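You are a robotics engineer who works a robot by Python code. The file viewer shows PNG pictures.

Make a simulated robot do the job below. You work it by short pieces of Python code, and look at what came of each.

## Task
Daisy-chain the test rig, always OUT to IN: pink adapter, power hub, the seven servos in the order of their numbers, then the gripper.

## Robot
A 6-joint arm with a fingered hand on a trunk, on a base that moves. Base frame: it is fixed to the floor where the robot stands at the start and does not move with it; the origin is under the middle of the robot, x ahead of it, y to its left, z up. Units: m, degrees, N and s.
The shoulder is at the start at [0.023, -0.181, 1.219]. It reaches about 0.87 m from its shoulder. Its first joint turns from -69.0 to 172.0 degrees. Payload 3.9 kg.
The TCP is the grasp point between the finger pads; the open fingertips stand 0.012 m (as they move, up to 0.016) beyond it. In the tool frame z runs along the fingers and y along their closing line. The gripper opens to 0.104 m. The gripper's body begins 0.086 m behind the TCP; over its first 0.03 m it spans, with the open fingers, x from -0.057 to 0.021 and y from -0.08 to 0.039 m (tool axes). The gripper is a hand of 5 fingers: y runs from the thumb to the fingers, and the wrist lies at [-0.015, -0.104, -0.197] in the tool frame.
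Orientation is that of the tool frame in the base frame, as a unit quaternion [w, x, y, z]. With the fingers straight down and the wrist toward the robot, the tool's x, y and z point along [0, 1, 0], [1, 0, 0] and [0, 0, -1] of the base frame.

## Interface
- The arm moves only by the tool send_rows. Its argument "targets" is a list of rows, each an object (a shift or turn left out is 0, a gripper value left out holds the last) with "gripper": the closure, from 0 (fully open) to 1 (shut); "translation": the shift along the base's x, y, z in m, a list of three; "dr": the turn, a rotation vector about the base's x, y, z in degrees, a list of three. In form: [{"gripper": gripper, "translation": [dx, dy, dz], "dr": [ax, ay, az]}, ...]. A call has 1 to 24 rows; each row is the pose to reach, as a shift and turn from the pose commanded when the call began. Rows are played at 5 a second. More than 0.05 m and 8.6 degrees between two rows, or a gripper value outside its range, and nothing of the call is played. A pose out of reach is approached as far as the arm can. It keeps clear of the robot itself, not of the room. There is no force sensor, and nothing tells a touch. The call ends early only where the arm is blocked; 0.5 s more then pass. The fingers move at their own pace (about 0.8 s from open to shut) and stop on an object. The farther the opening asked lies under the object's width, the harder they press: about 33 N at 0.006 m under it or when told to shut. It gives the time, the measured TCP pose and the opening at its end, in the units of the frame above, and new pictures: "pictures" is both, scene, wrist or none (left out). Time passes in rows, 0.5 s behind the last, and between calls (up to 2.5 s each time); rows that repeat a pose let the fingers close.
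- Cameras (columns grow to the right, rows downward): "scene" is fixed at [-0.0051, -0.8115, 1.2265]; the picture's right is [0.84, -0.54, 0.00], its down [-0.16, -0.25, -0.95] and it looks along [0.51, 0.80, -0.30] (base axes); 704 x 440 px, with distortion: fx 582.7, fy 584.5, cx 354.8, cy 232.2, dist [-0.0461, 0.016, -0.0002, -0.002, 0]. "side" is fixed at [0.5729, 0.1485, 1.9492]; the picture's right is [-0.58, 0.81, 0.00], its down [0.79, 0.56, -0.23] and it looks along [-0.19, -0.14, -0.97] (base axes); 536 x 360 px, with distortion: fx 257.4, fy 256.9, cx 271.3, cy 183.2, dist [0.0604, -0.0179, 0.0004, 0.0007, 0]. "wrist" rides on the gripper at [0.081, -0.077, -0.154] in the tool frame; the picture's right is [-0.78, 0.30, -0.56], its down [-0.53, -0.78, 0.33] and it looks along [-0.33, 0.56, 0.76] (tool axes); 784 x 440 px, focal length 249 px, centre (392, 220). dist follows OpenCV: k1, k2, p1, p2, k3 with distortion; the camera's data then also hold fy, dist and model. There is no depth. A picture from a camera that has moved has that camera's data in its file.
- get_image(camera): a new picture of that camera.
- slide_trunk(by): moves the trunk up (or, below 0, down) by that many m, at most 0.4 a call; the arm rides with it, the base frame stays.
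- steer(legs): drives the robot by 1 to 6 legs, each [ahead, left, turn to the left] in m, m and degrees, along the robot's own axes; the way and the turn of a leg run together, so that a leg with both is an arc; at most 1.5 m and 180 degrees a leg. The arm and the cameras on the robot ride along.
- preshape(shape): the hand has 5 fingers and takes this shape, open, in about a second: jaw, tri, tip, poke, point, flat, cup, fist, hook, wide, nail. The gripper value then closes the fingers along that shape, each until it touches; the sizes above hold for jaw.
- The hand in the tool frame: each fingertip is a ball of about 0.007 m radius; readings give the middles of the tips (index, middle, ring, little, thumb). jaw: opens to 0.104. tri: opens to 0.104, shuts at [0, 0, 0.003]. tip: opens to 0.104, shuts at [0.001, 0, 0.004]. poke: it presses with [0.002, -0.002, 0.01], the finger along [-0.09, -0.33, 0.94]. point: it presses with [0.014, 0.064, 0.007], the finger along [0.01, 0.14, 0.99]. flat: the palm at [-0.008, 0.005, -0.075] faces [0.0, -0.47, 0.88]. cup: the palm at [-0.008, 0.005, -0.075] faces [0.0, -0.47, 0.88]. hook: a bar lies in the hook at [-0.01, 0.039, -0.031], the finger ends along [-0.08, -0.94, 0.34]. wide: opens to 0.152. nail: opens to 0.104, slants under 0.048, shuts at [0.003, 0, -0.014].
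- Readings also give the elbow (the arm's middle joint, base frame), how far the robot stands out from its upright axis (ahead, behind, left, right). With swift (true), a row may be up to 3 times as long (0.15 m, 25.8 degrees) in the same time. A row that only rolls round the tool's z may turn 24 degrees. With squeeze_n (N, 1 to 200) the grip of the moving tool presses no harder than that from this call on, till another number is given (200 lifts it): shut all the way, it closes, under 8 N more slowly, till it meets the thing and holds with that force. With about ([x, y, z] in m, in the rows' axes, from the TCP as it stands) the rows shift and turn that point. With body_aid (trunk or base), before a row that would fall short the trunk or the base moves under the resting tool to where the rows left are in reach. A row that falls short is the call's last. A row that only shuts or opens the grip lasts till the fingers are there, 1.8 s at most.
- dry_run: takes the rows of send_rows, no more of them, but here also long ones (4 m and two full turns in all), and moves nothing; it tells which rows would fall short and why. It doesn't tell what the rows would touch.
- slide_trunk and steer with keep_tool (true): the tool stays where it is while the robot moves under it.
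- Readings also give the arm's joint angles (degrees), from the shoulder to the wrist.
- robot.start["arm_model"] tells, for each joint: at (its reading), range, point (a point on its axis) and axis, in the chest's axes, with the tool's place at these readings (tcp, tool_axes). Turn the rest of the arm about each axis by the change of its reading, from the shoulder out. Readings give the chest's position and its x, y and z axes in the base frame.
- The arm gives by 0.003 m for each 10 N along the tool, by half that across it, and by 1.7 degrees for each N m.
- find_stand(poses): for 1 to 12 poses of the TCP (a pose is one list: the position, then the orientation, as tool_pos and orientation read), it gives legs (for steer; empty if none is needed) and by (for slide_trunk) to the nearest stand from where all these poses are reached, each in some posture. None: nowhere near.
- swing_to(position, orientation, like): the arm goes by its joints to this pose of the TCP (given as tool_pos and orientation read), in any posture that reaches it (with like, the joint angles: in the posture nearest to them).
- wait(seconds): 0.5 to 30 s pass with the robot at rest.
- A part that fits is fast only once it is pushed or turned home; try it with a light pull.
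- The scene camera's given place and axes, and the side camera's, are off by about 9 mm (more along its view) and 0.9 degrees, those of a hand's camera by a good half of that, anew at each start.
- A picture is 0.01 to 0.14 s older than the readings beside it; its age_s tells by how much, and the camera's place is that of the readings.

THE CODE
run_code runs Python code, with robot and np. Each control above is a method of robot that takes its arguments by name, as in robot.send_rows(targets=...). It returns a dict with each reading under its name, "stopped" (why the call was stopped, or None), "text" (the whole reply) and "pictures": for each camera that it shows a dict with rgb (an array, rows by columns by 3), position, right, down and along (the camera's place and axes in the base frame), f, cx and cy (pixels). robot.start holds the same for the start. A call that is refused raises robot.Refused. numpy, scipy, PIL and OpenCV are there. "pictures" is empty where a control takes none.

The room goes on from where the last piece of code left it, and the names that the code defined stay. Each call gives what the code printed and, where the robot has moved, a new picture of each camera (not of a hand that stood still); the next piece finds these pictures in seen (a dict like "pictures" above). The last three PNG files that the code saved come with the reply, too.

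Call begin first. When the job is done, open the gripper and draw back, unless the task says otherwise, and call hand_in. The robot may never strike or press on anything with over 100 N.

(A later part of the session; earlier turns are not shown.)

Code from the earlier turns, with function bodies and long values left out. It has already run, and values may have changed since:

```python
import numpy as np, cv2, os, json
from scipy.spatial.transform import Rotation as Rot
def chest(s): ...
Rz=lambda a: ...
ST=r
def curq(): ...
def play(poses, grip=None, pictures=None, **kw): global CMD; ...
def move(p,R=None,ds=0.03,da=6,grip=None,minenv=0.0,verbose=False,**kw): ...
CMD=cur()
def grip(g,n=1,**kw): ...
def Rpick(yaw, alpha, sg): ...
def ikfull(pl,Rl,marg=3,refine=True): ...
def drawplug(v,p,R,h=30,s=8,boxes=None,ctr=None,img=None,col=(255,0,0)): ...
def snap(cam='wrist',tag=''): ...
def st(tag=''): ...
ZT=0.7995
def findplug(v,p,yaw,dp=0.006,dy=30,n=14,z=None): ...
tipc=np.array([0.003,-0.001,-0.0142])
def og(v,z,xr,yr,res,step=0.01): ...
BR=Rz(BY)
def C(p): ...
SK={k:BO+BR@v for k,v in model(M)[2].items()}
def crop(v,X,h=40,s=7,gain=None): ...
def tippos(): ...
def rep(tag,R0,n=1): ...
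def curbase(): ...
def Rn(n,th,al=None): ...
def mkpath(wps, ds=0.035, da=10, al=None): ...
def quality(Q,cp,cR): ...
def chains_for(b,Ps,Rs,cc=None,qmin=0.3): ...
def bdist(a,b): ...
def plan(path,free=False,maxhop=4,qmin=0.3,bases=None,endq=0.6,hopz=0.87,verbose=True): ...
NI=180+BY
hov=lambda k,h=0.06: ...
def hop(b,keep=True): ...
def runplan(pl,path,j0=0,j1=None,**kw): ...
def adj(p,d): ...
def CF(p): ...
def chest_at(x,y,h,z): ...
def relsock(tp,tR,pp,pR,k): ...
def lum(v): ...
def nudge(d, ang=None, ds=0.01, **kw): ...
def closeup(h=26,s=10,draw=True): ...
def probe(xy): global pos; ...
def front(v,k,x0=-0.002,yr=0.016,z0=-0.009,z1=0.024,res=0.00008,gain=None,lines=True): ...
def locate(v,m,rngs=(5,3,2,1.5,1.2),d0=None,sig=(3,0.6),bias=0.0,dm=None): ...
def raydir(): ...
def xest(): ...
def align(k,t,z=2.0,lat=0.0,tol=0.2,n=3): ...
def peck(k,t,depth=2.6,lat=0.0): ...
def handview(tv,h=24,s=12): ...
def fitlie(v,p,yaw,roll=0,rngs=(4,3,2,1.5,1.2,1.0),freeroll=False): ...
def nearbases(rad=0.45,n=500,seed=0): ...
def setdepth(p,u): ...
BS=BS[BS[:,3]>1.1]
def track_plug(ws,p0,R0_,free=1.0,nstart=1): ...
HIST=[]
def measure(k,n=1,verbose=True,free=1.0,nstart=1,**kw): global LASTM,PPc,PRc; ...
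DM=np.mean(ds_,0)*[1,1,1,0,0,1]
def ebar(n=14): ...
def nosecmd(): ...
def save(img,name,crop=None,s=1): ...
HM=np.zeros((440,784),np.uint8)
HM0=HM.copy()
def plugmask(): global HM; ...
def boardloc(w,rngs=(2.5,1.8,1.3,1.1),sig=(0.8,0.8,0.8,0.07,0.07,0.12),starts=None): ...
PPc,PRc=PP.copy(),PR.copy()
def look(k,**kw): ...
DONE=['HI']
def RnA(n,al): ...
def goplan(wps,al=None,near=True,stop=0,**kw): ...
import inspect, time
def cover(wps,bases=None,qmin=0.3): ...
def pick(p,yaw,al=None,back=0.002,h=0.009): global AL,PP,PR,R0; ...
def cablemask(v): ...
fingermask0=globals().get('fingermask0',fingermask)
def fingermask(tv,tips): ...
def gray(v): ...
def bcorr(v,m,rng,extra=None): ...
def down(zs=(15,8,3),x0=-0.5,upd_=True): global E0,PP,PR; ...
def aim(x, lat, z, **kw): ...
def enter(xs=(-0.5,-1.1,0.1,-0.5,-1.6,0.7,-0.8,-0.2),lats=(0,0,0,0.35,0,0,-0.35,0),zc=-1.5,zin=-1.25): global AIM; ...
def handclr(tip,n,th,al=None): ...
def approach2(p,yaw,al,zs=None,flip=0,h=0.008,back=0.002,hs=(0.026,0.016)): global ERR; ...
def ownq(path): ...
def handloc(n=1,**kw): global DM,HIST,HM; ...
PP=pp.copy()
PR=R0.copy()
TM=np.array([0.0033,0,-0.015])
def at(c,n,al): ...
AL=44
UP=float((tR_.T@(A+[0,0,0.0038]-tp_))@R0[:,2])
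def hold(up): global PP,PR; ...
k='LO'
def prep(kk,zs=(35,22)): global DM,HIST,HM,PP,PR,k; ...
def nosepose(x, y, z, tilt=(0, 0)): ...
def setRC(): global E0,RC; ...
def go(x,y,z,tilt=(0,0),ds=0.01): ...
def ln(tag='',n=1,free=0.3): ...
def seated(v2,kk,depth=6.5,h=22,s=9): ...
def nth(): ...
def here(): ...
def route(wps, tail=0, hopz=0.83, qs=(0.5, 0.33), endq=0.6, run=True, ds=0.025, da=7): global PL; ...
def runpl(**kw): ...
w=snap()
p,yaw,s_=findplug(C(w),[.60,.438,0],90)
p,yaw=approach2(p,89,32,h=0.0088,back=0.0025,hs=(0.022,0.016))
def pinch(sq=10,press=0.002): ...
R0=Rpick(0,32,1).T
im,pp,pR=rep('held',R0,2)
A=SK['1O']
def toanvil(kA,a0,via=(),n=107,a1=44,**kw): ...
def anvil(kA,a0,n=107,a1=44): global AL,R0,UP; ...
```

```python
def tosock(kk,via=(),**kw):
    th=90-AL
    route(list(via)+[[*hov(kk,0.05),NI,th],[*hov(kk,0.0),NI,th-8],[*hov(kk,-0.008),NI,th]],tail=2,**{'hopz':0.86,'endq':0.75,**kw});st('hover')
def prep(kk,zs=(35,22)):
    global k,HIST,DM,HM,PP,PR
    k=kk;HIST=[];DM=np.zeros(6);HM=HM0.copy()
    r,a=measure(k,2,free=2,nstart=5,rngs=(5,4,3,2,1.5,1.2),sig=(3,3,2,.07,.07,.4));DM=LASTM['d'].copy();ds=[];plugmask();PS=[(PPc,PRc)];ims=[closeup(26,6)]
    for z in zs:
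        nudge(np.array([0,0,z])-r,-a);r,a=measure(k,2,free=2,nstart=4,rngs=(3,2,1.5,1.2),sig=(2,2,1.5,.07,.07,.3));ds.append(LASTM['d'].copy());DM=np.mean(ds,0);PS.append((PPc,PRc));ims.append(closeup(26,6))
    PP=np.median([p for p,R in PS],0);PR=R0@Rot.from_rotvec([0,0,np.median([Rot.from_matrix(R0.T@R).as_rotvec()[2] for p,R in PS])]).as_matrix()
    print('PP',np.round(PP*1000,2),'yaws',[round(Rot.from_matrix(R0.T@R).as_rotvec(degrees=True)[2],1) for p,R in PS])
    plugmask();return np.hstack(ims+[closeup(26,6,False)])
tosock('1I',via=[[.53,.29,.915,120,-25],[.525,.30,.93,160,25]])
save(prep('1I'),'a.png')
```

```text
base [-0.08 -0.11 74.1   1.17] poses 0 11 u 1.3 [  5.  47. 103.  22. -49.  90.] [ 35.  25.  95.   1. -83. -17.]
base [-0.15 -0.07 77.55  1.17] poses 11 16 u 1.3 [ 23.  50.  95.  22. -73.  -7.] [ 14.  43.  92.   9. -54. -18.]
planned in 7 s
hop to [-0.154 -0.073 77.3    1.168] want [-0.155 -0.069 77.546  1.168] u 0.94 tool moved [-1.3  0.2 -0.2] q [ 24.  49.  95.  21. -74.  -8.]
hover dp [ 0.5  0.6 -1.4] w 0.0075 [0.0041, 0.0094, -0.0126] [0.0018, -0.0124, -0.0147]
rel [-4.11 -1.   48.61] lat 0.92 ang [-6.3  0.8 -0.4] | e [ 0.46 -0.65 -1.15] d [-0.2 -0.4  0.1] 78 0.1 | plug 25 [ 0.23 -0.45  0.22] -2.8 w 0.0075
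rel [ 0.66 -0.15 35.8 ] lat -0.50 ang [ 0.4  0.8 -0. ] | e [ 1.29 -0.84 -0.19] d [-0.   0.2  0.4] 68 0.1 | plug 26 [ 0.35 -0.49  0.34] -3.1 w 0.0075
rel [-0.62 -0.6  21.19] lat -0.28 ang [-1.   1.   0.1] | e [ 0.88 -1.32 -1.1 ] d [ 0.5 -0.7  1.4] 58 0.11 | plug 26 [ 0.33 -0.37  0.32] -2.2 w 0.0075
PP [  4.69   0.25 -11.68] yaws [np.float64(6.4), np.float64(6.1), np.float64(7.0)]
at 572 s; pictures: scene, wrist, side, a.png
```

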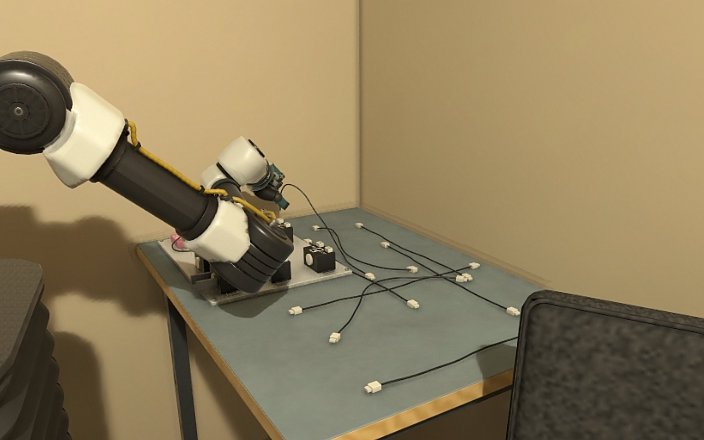

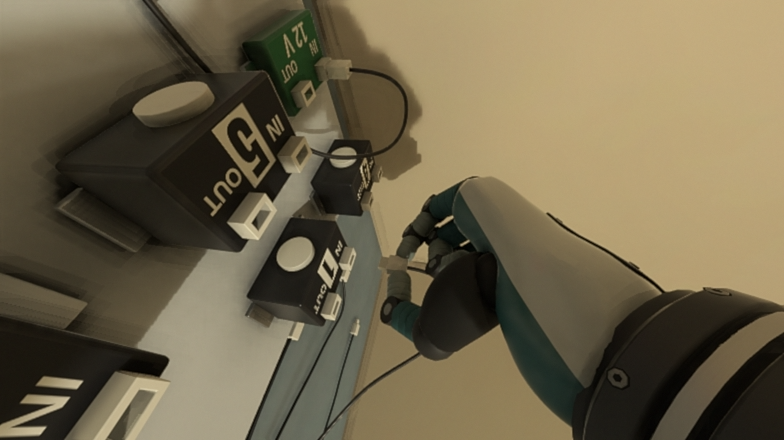

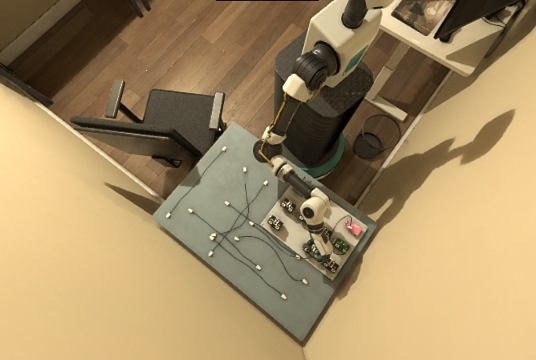

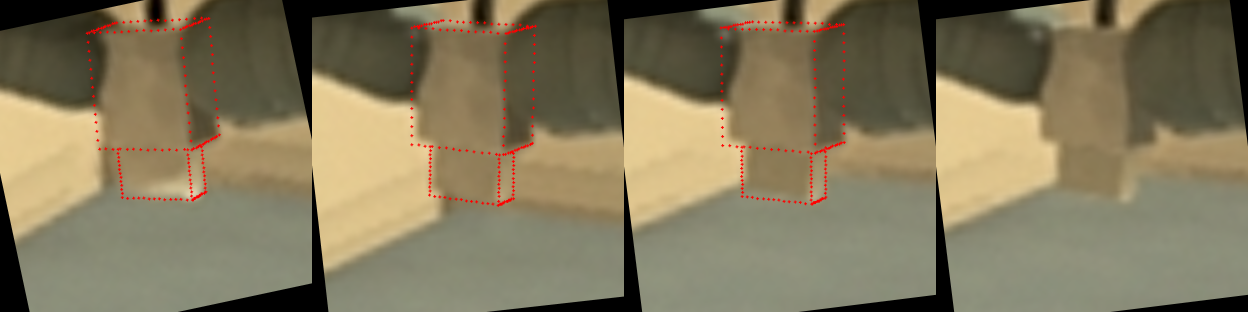

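```python
TI=(4,8)
def lower(x0=-1.5,y0=1.0):
    for z in (12,6,2.5):
        setRC();go(x0,y0,z,TI);ln(str(z))
    setRC();return closeup(22,8)
def sweep(x0=-1.5,y0=1.0,x1=1.2,y1=-1.0,z0=-0.8,z1=-2.2):
    play([nosepose(x0,y0,z,TI) for z in (1.2,0.2,z0)]);ln('touch');a2=closeup(22,8)
    play([nosepose(x0+(x1-x0)*s,y0+(y1-y0)*s,z0+(z1-z0)*s,TI) for s in np.linspace(0,1,9)[1:]]);z,lag=ln('swept',2);a3=closeup(22,8)
    return z,np.hstack([a2,a3,closeup(22,8,False)])
print('clr',[round(handclr(hov('1I',-0.007),NI,t_,0)[0]*1000) for t_ in (46,38)])
a1=lower();z,im=sweep();save(np.hstack([a1,im]),'a.png')
```

```text
clr [7, 8]
12 aim [-1.5  1.  12. ] at [-2.03  2.28 11.21] lat 3.38 lag [-0.5  1.2 -0.7] plug [0.1 0.1 0.1] w 0.0075
6 aim [-1.5  1.   6. ] at [-1.06  2.3   6.07] lat 2.88 lag [0.5 1.3 0.2] plug [0.1 0.  0.1] w 0.0075
2.5 aim [-1.5  1.   2.5] at [-1.89  1.56  2.2 ] lat 2.59 lag [-0.3  0.5 -0.2] plug [0.1 0.1 0.1] w 0.0075
touch aim [-1.5  1.  -0.8] at [-1.57  1.64 -0.6 ] lat 2.50 lag [0.  0.6 0.7] plug [ 0.4 -0.   0.3] w 0.0075
swept aim [ 1.2 -1.  -2.2] at [ 0.49  0.2  -1.21] lat -0.08 lag [-0.6  1.2  1.5] plug [ 0.4 -0.   0.3] w 0.0075
at 577 s; pictures: scene, wrist, side, a.png
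```

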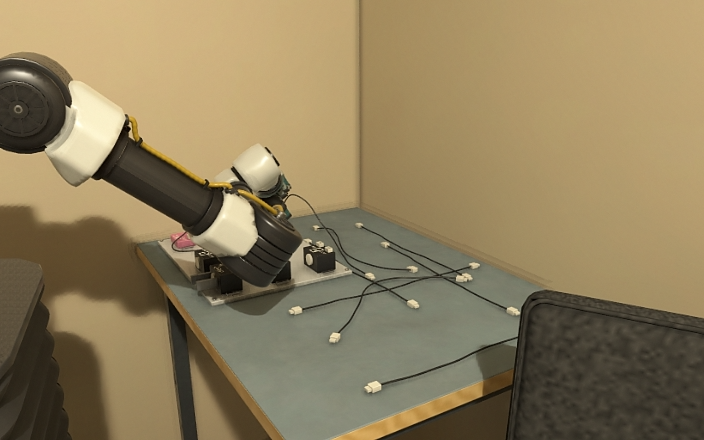

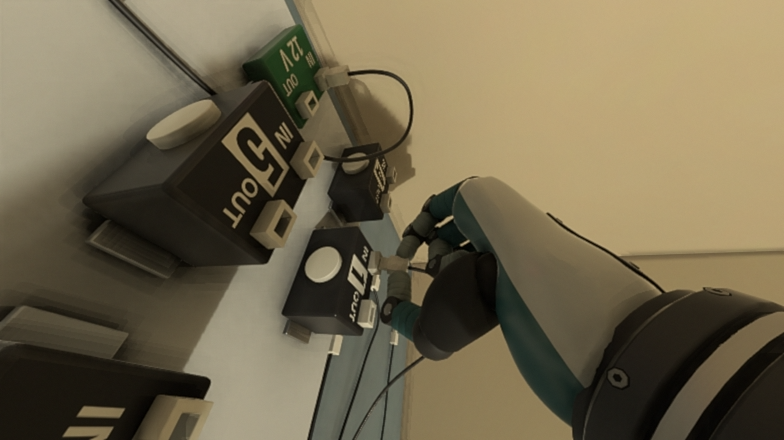

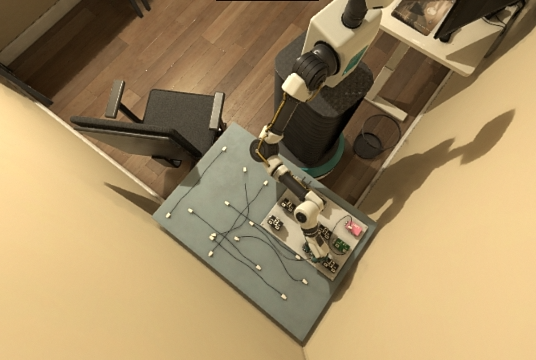

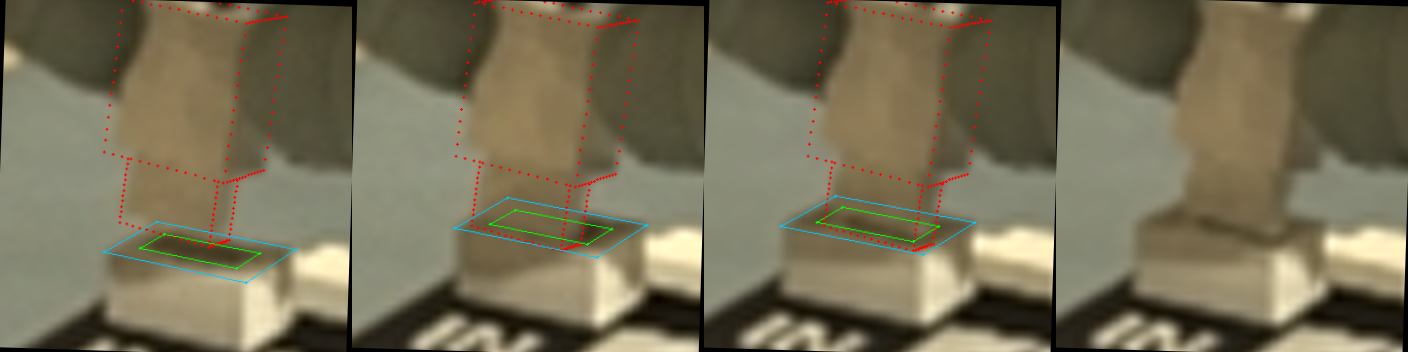

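```python
def straighten(x1=1.2,y1=-1.0,z1=-2.2):
    play([nosepose(x1*(1-s),y1*(1-s),z1+(-3.2-z1)*s,np.array(TI)*(1-s)) for s in np.linspace(0,1,7)[1:]]);return ln('straight',2,free=1.5)[0]
def fr(v2): return front(v2,k,x0=-0.0038,yr=0.011,z0=-0.008,z1=0.021,res=0.00009)
def push(stages=((-4,-8),(-8,-11.5),(-11.5,-14)),xc=0.0,amp=1.4):
    ims=[]
    for z0,z1 in stages:
        ss=np.linspace(0,1,11)[1:]
        play([nosepose(xc+amp*np.sin(4*np.pi*s),-0.4+0.5*np.sin(2*np.pi*s),z0+(z1-z0)*s) for s in ss]);ims.append(fr(look(k)))
    return np.hstack(ims)
z=straighten();a1=fr(LASTM['v'])
if z<-1.3:
    grip(1.0,3,squeeze_n=22);save(np.hstack([a1,push()]),'a.png')
else: save(np.hstack([closeup(22,8),closeup(22,8,False)]),'a.png')
```

```text
straight aim [ 0.   0.  -3.2] at [-0.67 -0.7  -0.98] lat -0.36 lag [-0.6  0.7  1.2] plug [-0.7 -0.7 -0.7] w 0.0069
at 578 s; pictures: scene, wrist, side, a.png
```

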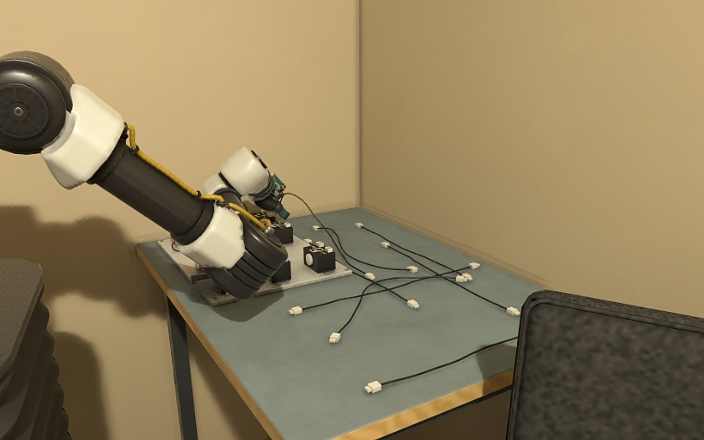

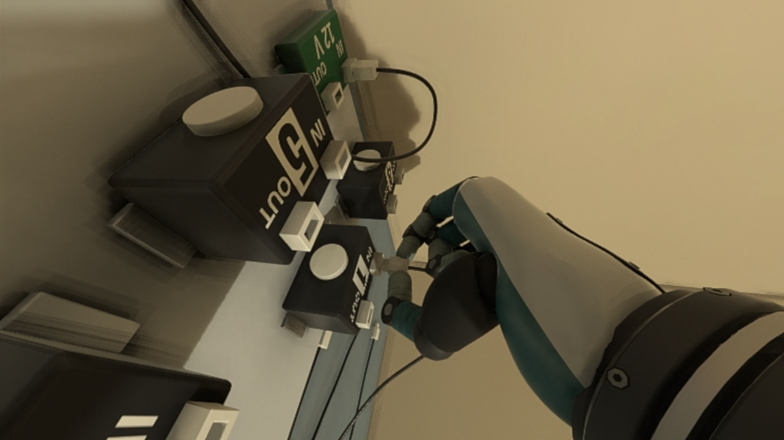

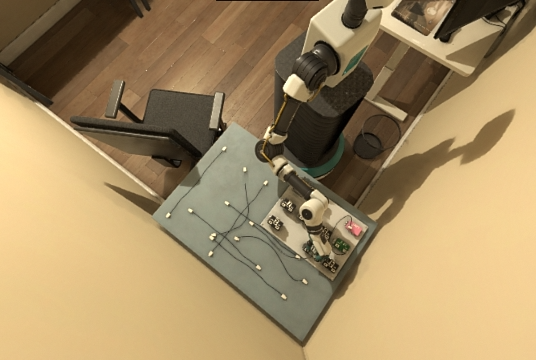

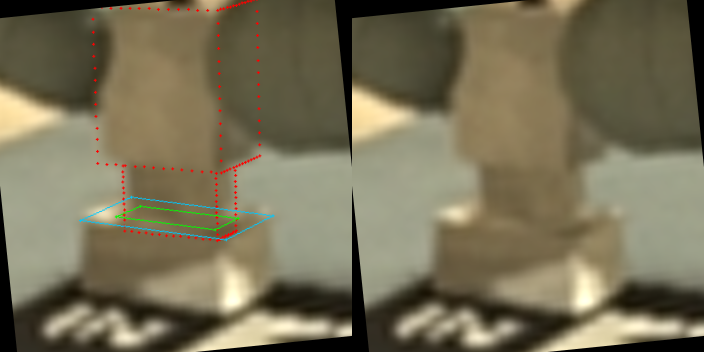

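```python
ZM=None
def fingermask(tv,tips):
    f0=fingermask0(tv,tips);cm=cablemask(tv)
    def fn(uv,Xw):
        w=f0(uv,Xw)*(1-cm[np.clip(np.round(uv[:,1]).astype(int),0,439),np.clip(np.round(uv[:,0]).astype(int),0,783)])
        return w if ZM is None else w*((ZM[0]+Xw@ZM[1].T)[:,2]>ZM[2])
    return fn
def lz(tag='',n=2):
    global ZM
    m=LASTM;ZM=(CMD[0]+BR@m['e']/1000,m['tR'],SK[k][2]+0.0016)
    try: return ln(tag,n,free=1.0)
    finally: ZM=None
lz('now');ims=[closeup(22,8)]
for x,y in ((0,0.8),(-1,0.3),(0.8,0.3)):
    go(x,y,-3.4,ds=0.0005);z,lag=lz('rock');ims.append(closeup(22,8,False))
    if z<-1.6: break
save(np.hstack(ims),'a.png')
```

```text
now aim [ 0.   0.  -3.2] at [-0.63 -0.8  -0.84] lat -0.48 lag [-0.6  0.6  1.2] plug [-0.8 -0.8 -0.8] w 0.0069
rock aim [ 0.   0.8 -3.4] at [-0.53 -0.52 -0.92] lat -0.25 lag [-0.5  0.2  1.2] plug [-0.9 -0.8 -0.8] w 0.0068
rock aim [-1.   0.3 -3.4] at [-0.71 -0.61 -1.21] lat -0.25 lag [0.4 0.8 1.2] plug [-0.7 -0.8 -0.7] w 0.0068
rock aim [ 0.8  0.3 -3.4] at [ 0.1  -0.56 -1.28] lat -0.61 lag [-0.6  0.1  1.1] plug [-0.6 -0.2 -0.6] w 0.0068
at 581 s; pictures: scene, wrist, side, a.png
```

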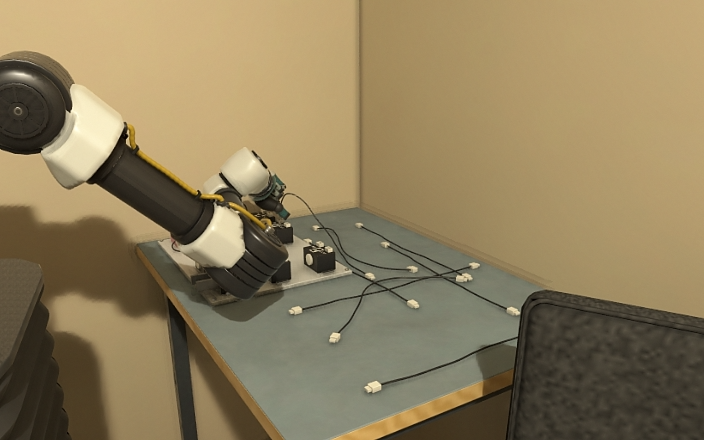

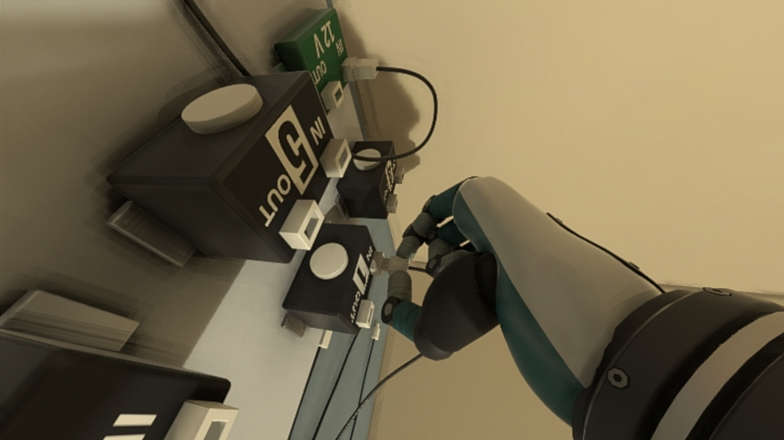

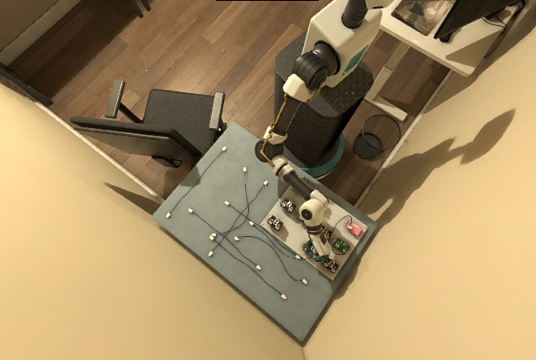

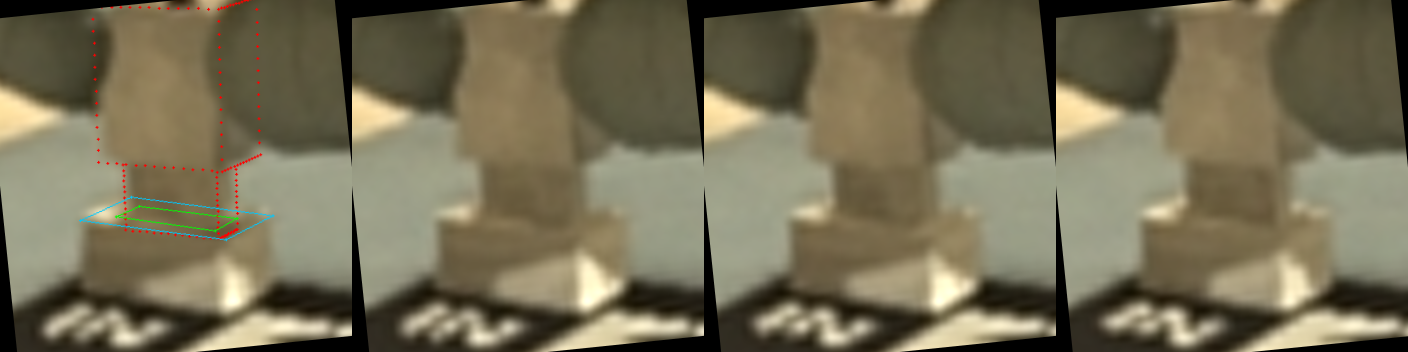

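```python
grip(1.0,3,squeeze_n=22);a1=fr(look(k));im=push(((-3.4,-7),(-7,-10)),amp=1.2);save(np.hstack([a1,im]),'a.png');st()
```

```text
lag [-0.5 -0.1  1. ] hand [ 0.26  0.21 -2.26] (44, 57) 0.0063
lag [-0.5  0.5  3.1] hand [-0.6   0.13 -3.85] (41, 54) 0.0063
lag [-0.5  0.5  5. ] hand [-0.48  0.14 -5.06] (43, 54) 0.007
 dp [-0.3  0.7  4.9] w 0.007 [0.0029, 0.01, -0.0127] [0.0002, -0.0113, -0.0158]
at 586 s; pictures: scene, wrist, side, a.png
```

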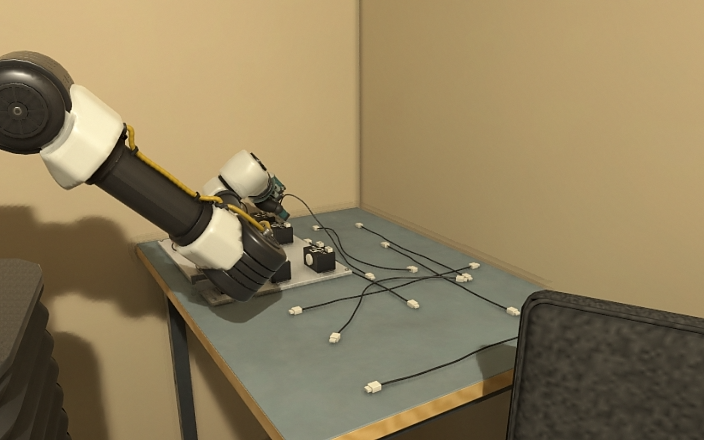

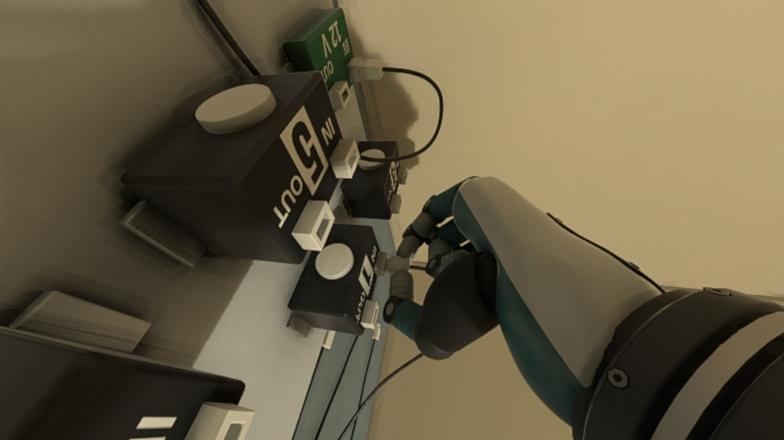

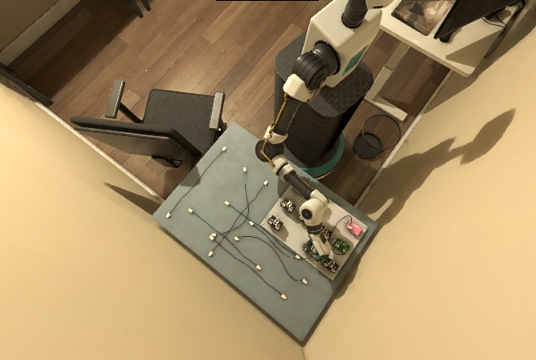

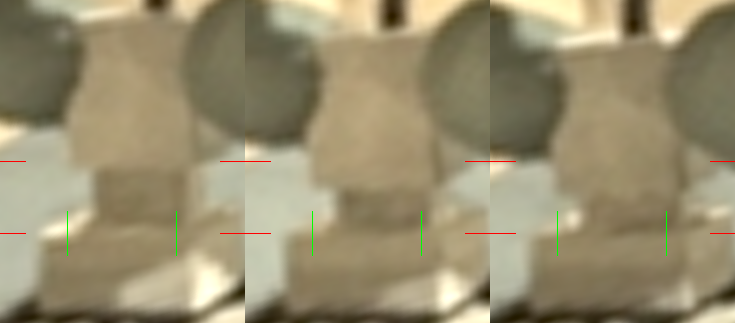

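```python
im=push(((-10,-12.5),(-12.5,-14.5),(-14.5,-16)),amp=1.2);save(im,'a.png',None,1.5);st()
```

```text
lag [-0.6  0.4  4.7] hand [-0.56  0.01 -7.81] (38, 50) 0.007
lag [-0.4  0.5  5.9] hand [-0.42  0.12 -8.62] (40, 49) 0.0066
lag [-0.6  0.4  7.2] hand [-0.58  0.04 -8.88] (41, 51) 0.0066
 dp [ 0.8 -0.   5.9] w 0.0066 [0.0029, 0.01, -0.0127] [0.0002, -0.0113, -0.0158]
at 593 s; pictures: scene, wrist, side, a.png
```

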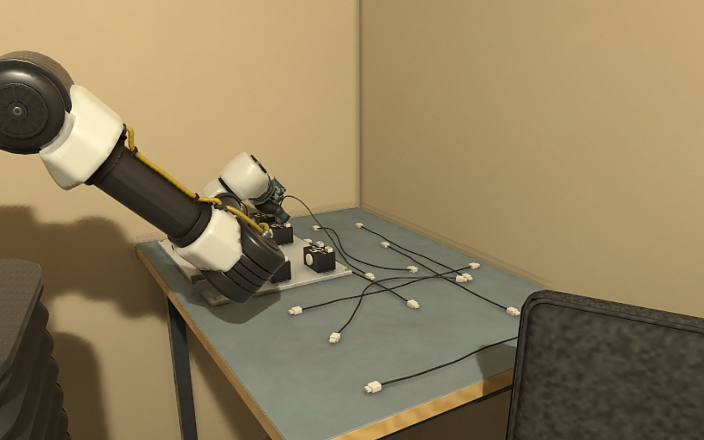

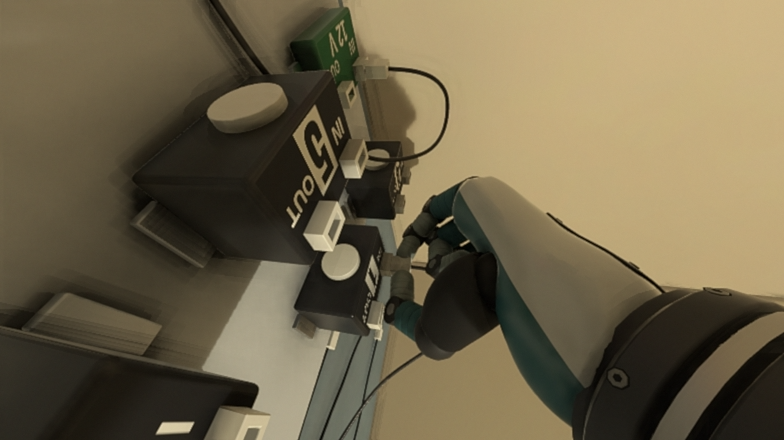

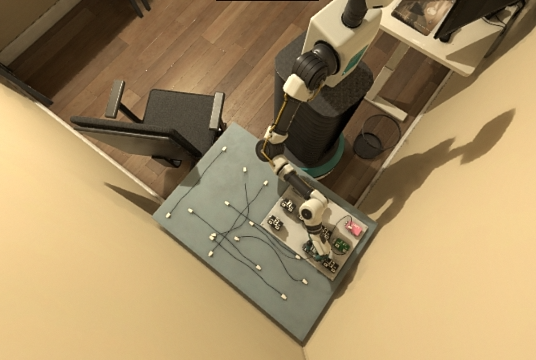

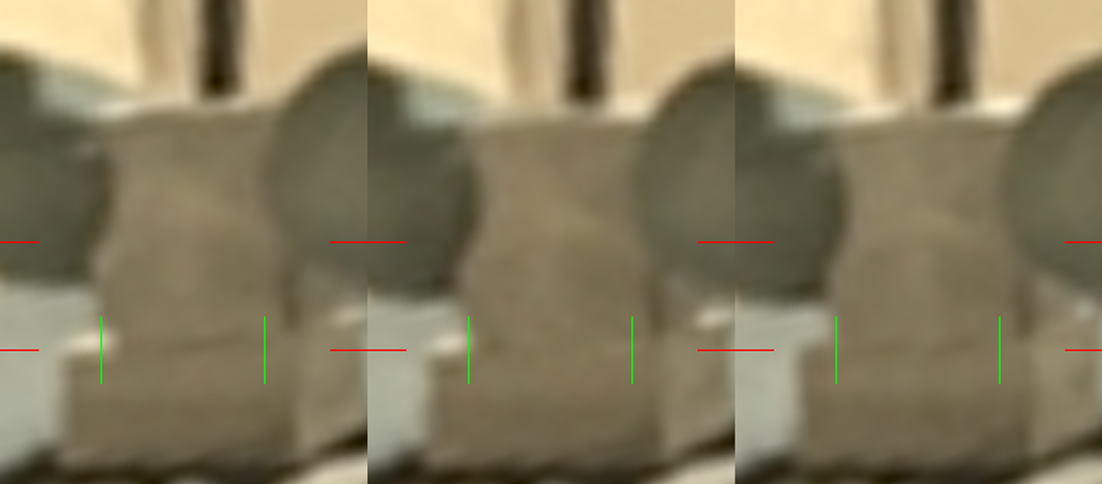

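```python
def release(zh=None,g=0.80,pull=True):
    # zh: hand height (mm) at the stop
    if zh is None: zh=LZ
    go(0,-0.2,zh+0.3,ds=0.003);ims=[]
    if pull: go(0,-0.2,zh+3.0,ds=0.0015);ims.append(fr(look(k)));go(0,-0.2,zh-3,ds=0.003);go(0,-0.2,zh+0.5,ds=0.003)
    grip(g,3)
    move(CMD[0]+BR@[-0.015,0,0.004],ds=0.005,minenv=-0.02);move(CMD[0]+BR@[-0.006,0,0.026],ds=0.012,minenv=-0.02)
    if k not in DONE: DONE.append(k)
    tp_,tR_,v2=handloc(3);ims.append(fr(v2));ims.append(cv2.resize(seated(v2,k),(ims[-1].shape[0],)*2));return np.hstack(ims)
save(release(-8.8),'a.png',None,1.4)
```

```text
lag [0.1 0.7 0.4] hand [ 0.14  0.5  -5.4 ] (42, 53) 0.0064
loc e [ 0.1 -0.6  0.4] d [ 0.  -1.   0.7  0.1  0.   0.1] (57, 74, array([0.18, 0.13, 0.15, 0.1 , 0.09, 0.09]))
at 600 s; pictures: scene, wrist, side, a.png
```

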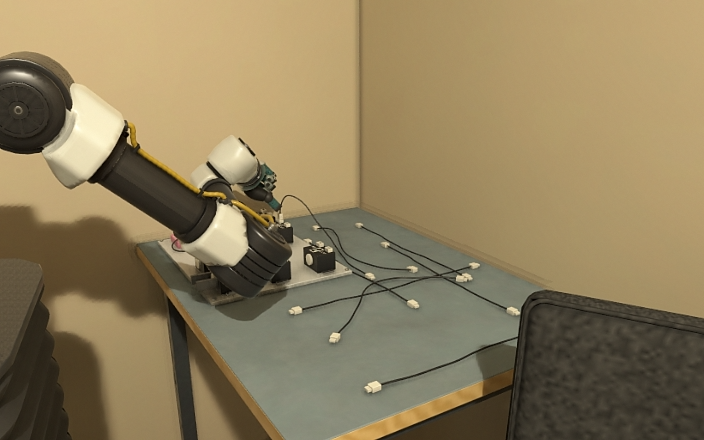

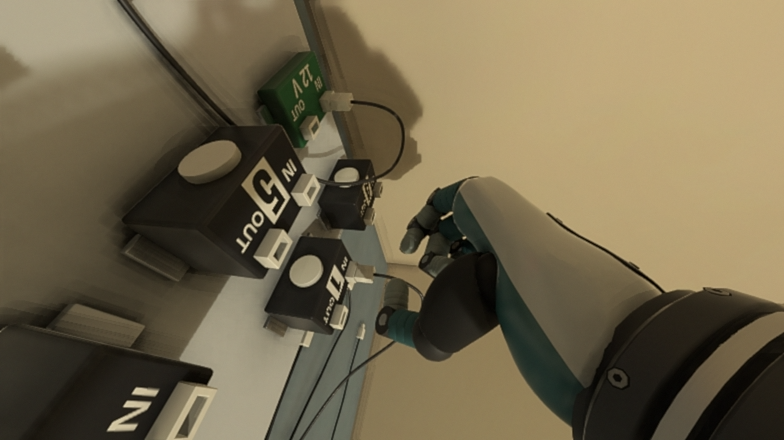

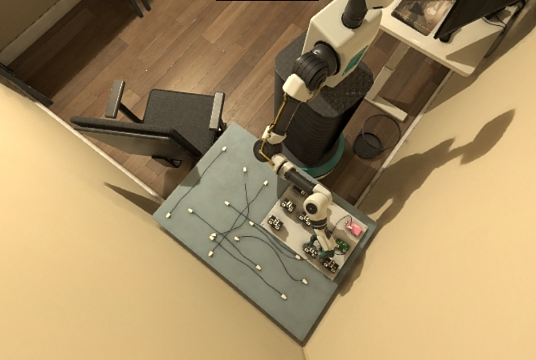

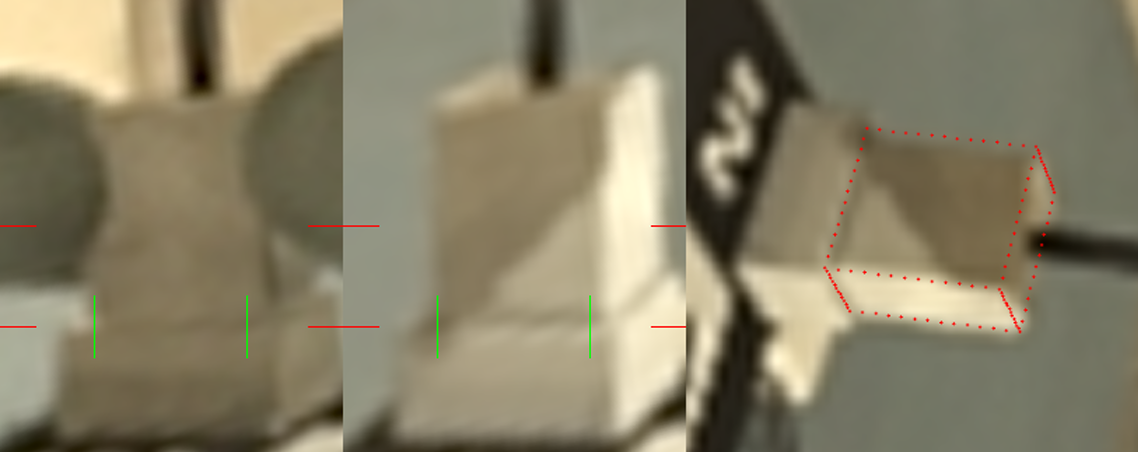

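```python
route([[.485,.31,.96,NI,40],[.55,.15,.96,130,10],[.585,.05,.875,90,0],[.565,.052,.81,90,0]],tail=1)
w=snap();save(og(C(w),ZT+0.004,(0.50,0.72),(-0.10,0.16),0.00028,0.02),'a.png')
```

```text
base [-0.15 -0.07 77.3   1.17] poses 0 0 u 1.3 [ 15.  44.  98.   9. -61. -17.] [ 15.  44.  98.   9. -61. -17.]
base [-0.17 -0.12 69.6   1.25] poses 0 16 u 1.3 [ 36.  18.  60.  -5. -42. -36.] [ 11.  42.  69.   8. -65.  65.]
planned in 7 s
hop to [-0.171 -0.117 69.6    1.247] want [-0.174 -0.119 69.596  1.25 ] u 0.94 tool moved [ 0.2 -1.3  0.4] q [ 32.  20.  66.  -3. -38. -32.]
at 610 s; pictures: scene, wrist, side, a.png
```

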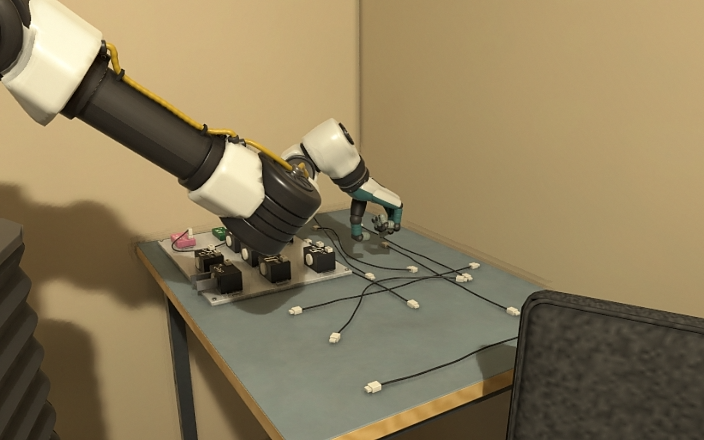

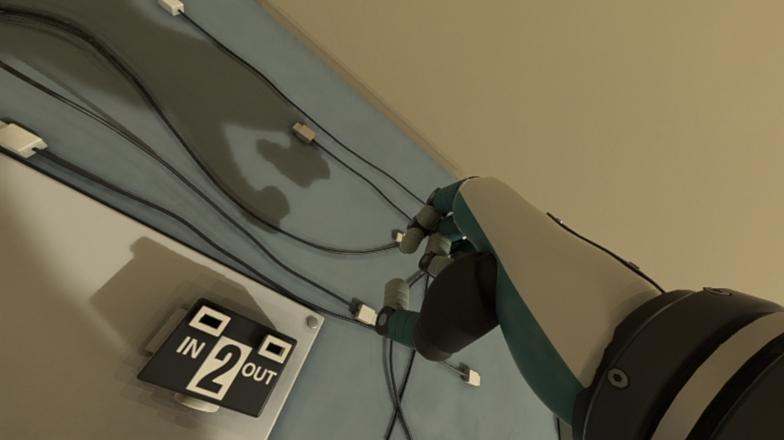

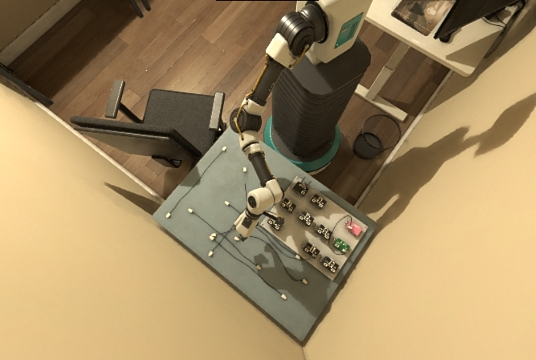

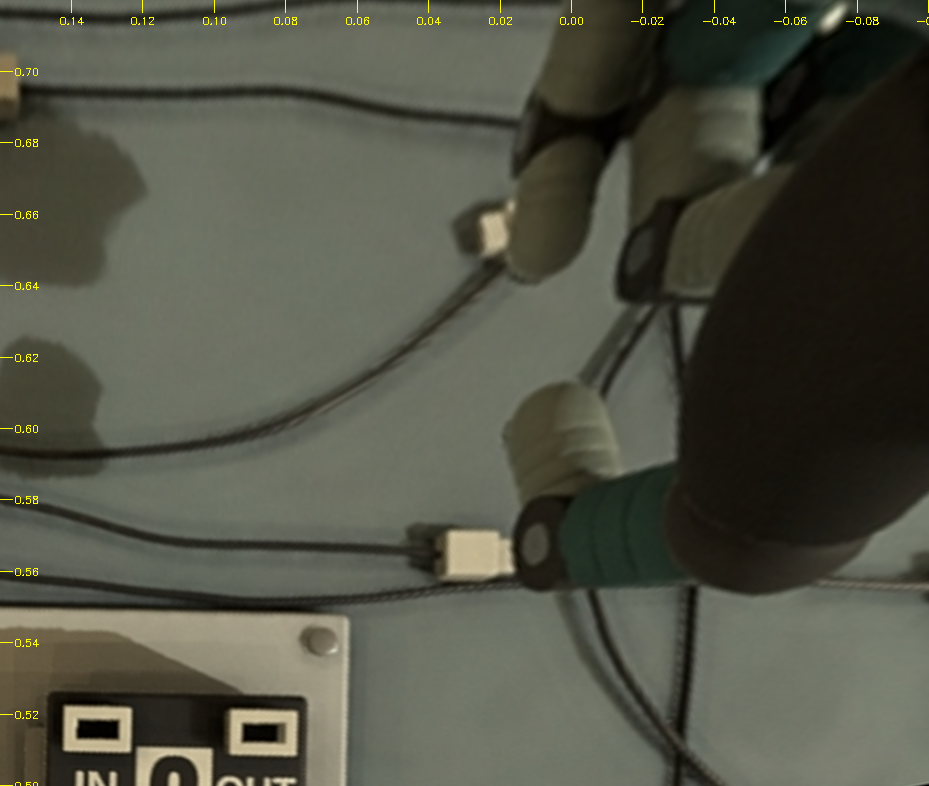

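```python
p,yaw,s_=findplug(C(w),[.565,.028,0],-90);print(p,yaw,s_)
def cover(wps,bases=None,qmin=0.4):
    path=[(np.array(w[:3])-Rn(w[3],w[4],0)@tipc,Rn(w[3],w[4],0)) for w in wps];Ps=np.array([p for p,R in path]);Rs=np.array([R for p,R in path]);cnt=np.zeros(len(path),int)
    for b in (BS[::2] if bases is None else bases):
        cp,cR=chest_at(*b);I,Q=ikfull((Ps-cp)@cR,cR.T@Rs,2,refine=False)
        if len(I): cnt[np.unique(I[quality(Q,cp,cR)>qmin])]+=1
    return cnt
ns=list(range(-60,241,20));print(ns)
for th in (-15,0,20):
    print(th,cover([[.60,.03,.81,n_,th] for n_ in ns]))
```

```text
[0.5644 0.0295 0.8033] -90.995963762058 46.92639550363334
[-60, -40, -20, 0, 20, 40, 60, 80, 100, 120, 140, 160, 180, 200, 220, 240]
-15 [ 25  30  41  76  96 100  93  95  92  95  78  55  39  17   8   7]
0 [20 31 33 54 75 96 98 88 89 94 97 81 59 42 31 21]
20 [  3   9  22  34  37  64  94  95  94  88  97 101  93  76  51  34]
at 610 s; pictures: none, as the robot has not moved
```

```python
ns=[230,240,250,260,270,280,290,300];print(ns)
for th in (-15,0,15,30,45):
    print(th,cover([[*p[:2],.81,n_,th] for n_ in ns]),[round(handclr([*p[:2],ZT+0.008],n_,th,0)[0]*1000) for n_ in (260,270)])
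for P_ in ([.65,.0],[.7,-.08],[.675,-.22],[.55,-.11]):
    print(P_,[cover([[*P_,.81,n_,th] for n_ in (255,270,285)]) for th in (0,25)])
```

```text
[230, 240, 250, 260, 270, 280, 290, 300]
-15 [25 21 17 21 25 29 34 30] [4, 5]
0 [36 33 34 33 31 33 27 31] [12, 11]
15 [55 41 33 33 31 24 26 24] [12, 12]
30 [66 55 42 35 28 17 15 11] [10, 10]
45 [81 63 45 26 15 10  5  4] [8, 8]
[0.65, 0.0] [array([0, 0, 0]), array([0, 0, 0])]
[0.7, -0.08] [array([0, 0, 0]), array([0, 0, 0])]
[0.675, -0.22] [array([0, 0, 0]), array([0, 0, 0])]
[0.55, -0.11] [array([27, 27, 27]), array([24, 14, 15])]
at 610 s; pictures: none, as the robot has not moved
```

```python
pG,yG=p.copy(),yaw
for nn,mid in ((269,180),(-91,0)):
    try:
        route([[.57,.0,.90,mid,10],[*pG[:2],.87,nn,10],[*pG[:2],.835,nn,10],[*pG[:2],.81,nn,10]],tail=1,run=False,hopz=0.85);break
    except RuntimeError as e: print(nn,e)
```

```text
base [-0.17 -0.12 69.6   1.25] poses 0 0 u 1.3 [ 12.  50.  76.  16. -72.  64.] [ 12.  50.  76.  16. -72.  64.]
base [-0.09 -0.04 48.82  1.25] poses 0 14 u 1.18 [ 20.  24.  88.  -3. -80.  46.] [ 33.  44.  66.  76. -97. -94.]
base [-0.01 -0.02 55.42  1.33] poses 14 17 u 1.2 [ -7.  60.  88.  97. -67. -89.] [  12.   47.   74.   83.  -98. -116.]
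base [-0.02  0.08 60.57  1.33] poses 17 22 u 0.86 [ -18.   70.   75.  114.  -79. -129.] [   6.   50.   56.   80. -101. -150.]
planned in 15 s
at 610 s; pictures: none, as the robot has not moved
```

```python
grip(0.77,1);runpl(ds=0.025,da=8)
w=snap();p,yaw,s_=findplug(C(w),pG,269);print(p,yaw,s_)
save(drawplug(C(w),p,Rz(yaw),h=50,s=6),'a.png')
```

```text
hop to [-0.099 -0.038 48.3    1.247] want [-0.095 -0.035 48.815  1.25 ] u 0.94 tool moved [ 0.  -6.5  1.5] q [ 20.  25.  89.  -3. -82.  46.]
hop to [-0.002 -0.014 55.3    1.328] want [-0.008 -0.016 55.421  1.33 ] u 0.82 tool moved [-1.3 -1.8 -0.6] q [ -9.  62.  90.  98. -65. -89.]
hop to [-0.023  0.077 60.6    1.328] want [-0.016  0.079 60.569  1.33 ] u 0.8 tool moved [ 0.6 -0.5  0.3] q [ -17.   71.   75.  114.  -79. -128.]
[0.5631 0.029  0.8033] 268.89866011280833 58.59696916049553
at 637 s; pictures: scene, wrist, side, a.png
```

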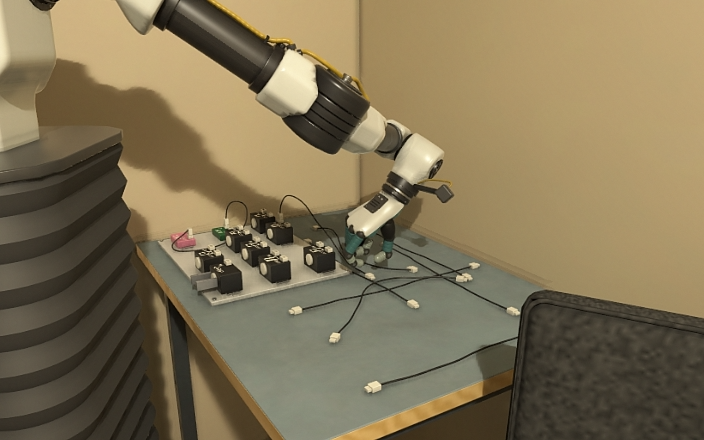

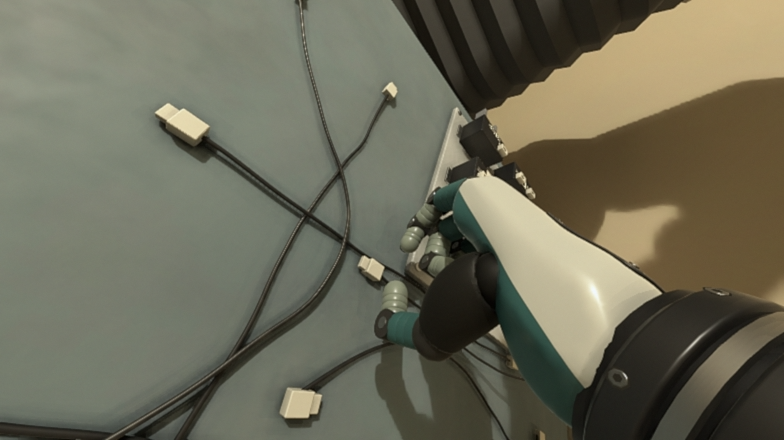

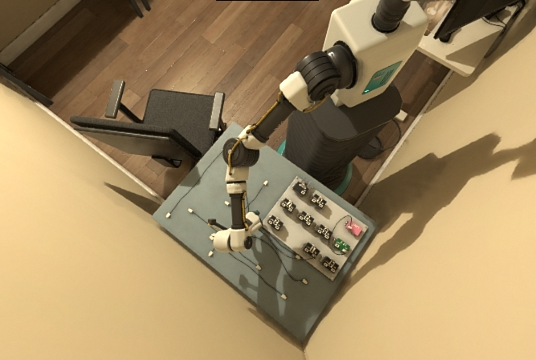

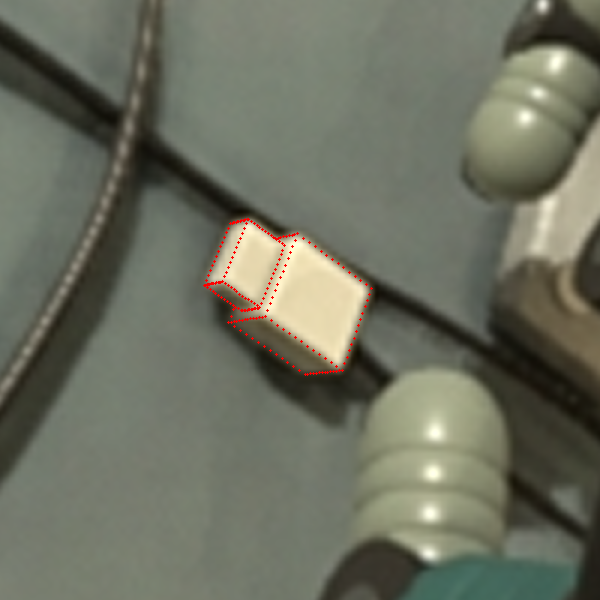

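```python
p,yaw=approach2(p,yaw,-10,back=0.0025);pinch(9,0.001)
R0=Rpick(0,-10,1).T
w=snap();save(crop(C(w),tippos(),50,6)[0],'a.png');st()
```

```text
plug [0.5627 0.0309 0.8033] 268.8 spread [0.5 0.1 0. ] scores [60, 60] bias [-0.7  1.8  0.6]
down dp [-0.9 -0.3  1. ] w 0.0239 [0.0022, 0.0183, -0.0138] [0.0022, -0.0203, -0.0149]
shut dp [-0.1 -0.5 -0.1] w 0.0091 [0.0027, 0.0112, -0.0135] [0.0029, -0.012, -0.0154]
 dp [ 0.1  0.7 -1.8] w 0.008 [0.0035, 0.0113, -0.0126] [0.0021, -0.0125, -0.0153]
at 644 s; pictures: scene, wrist, side, a.png
```

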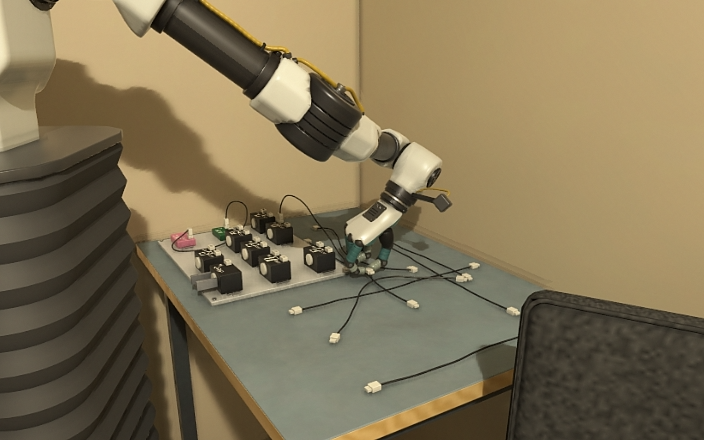

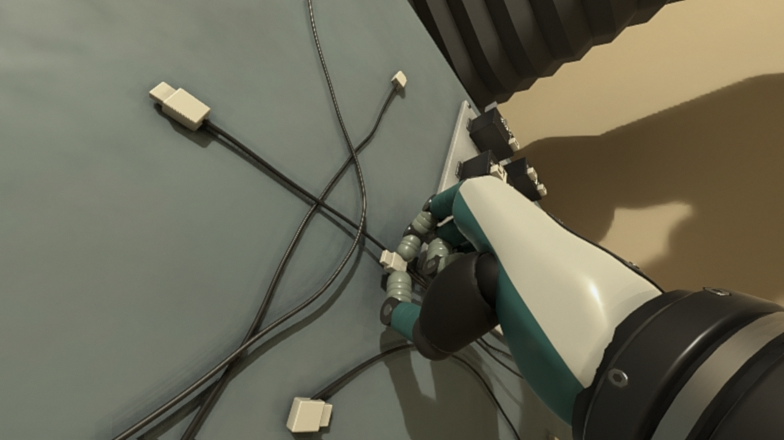

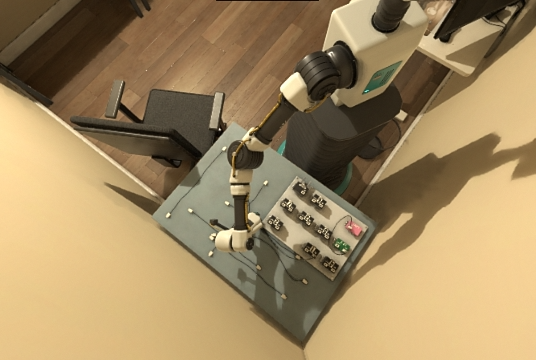

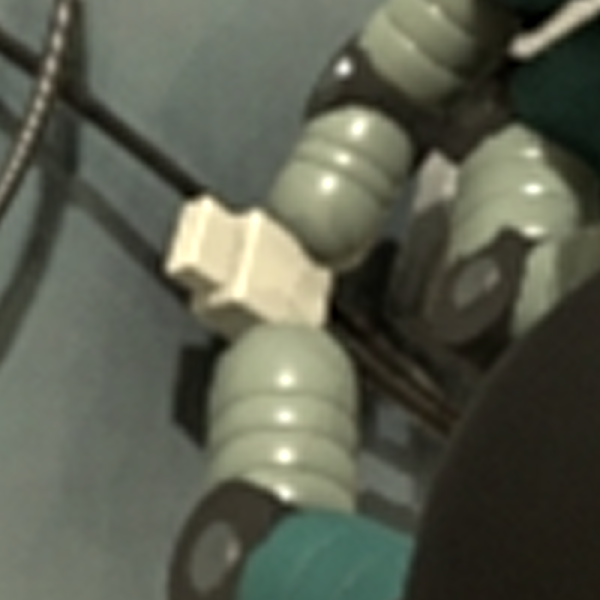

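```python
grip(1.0,2,squeeze_n=3)
route([[.575,.035,.84,250,10],[.585,.04,.845,230,10]],hopz=0.80,ds=0.012,da=5)
w=snap();save(crop(C(w),tippos(),60,5)[0],'a.png');st()
```

```text
no plan
cover [358 296 238 187 183 205 236 262 331 390 448 515 558 615 624 652 674 677 684 674 650 665 606 578 625 672 688 692 692 695 656 624 576 544 496 423 476
 535]
hop 1 85 84 reach 4 of 37
hop 2 700 41 reach 5 of 37
hop 3 700 41 reach 5 of 37
hop 4 700 41 reach 5 of 37
no plan
planned in 45 s
Traceback (most recent call last):
  File "code154", line 2, in <module>
    route([[.575,.035,.84,250,10],[.585,.04,.845,230,10]],hopz=0.80,ds=0.012,da=5)
    ~~~~~^^^^^^^^^^^^^^^^^^^^^^^^^^^^^^^^^^^^^^^^^^^^^^^^^^^^^^^^^^^^^^^^^^^^^^^^^
  File "code138", line 15, in route
    if pl is None: raise RuntimeError('no plan')
                   ^^^^^^^^^^^^^^^^^^^^^^^^^^^^^
RuntimeError: no plan
at 644 s; pictures: scene, wrist, side
```

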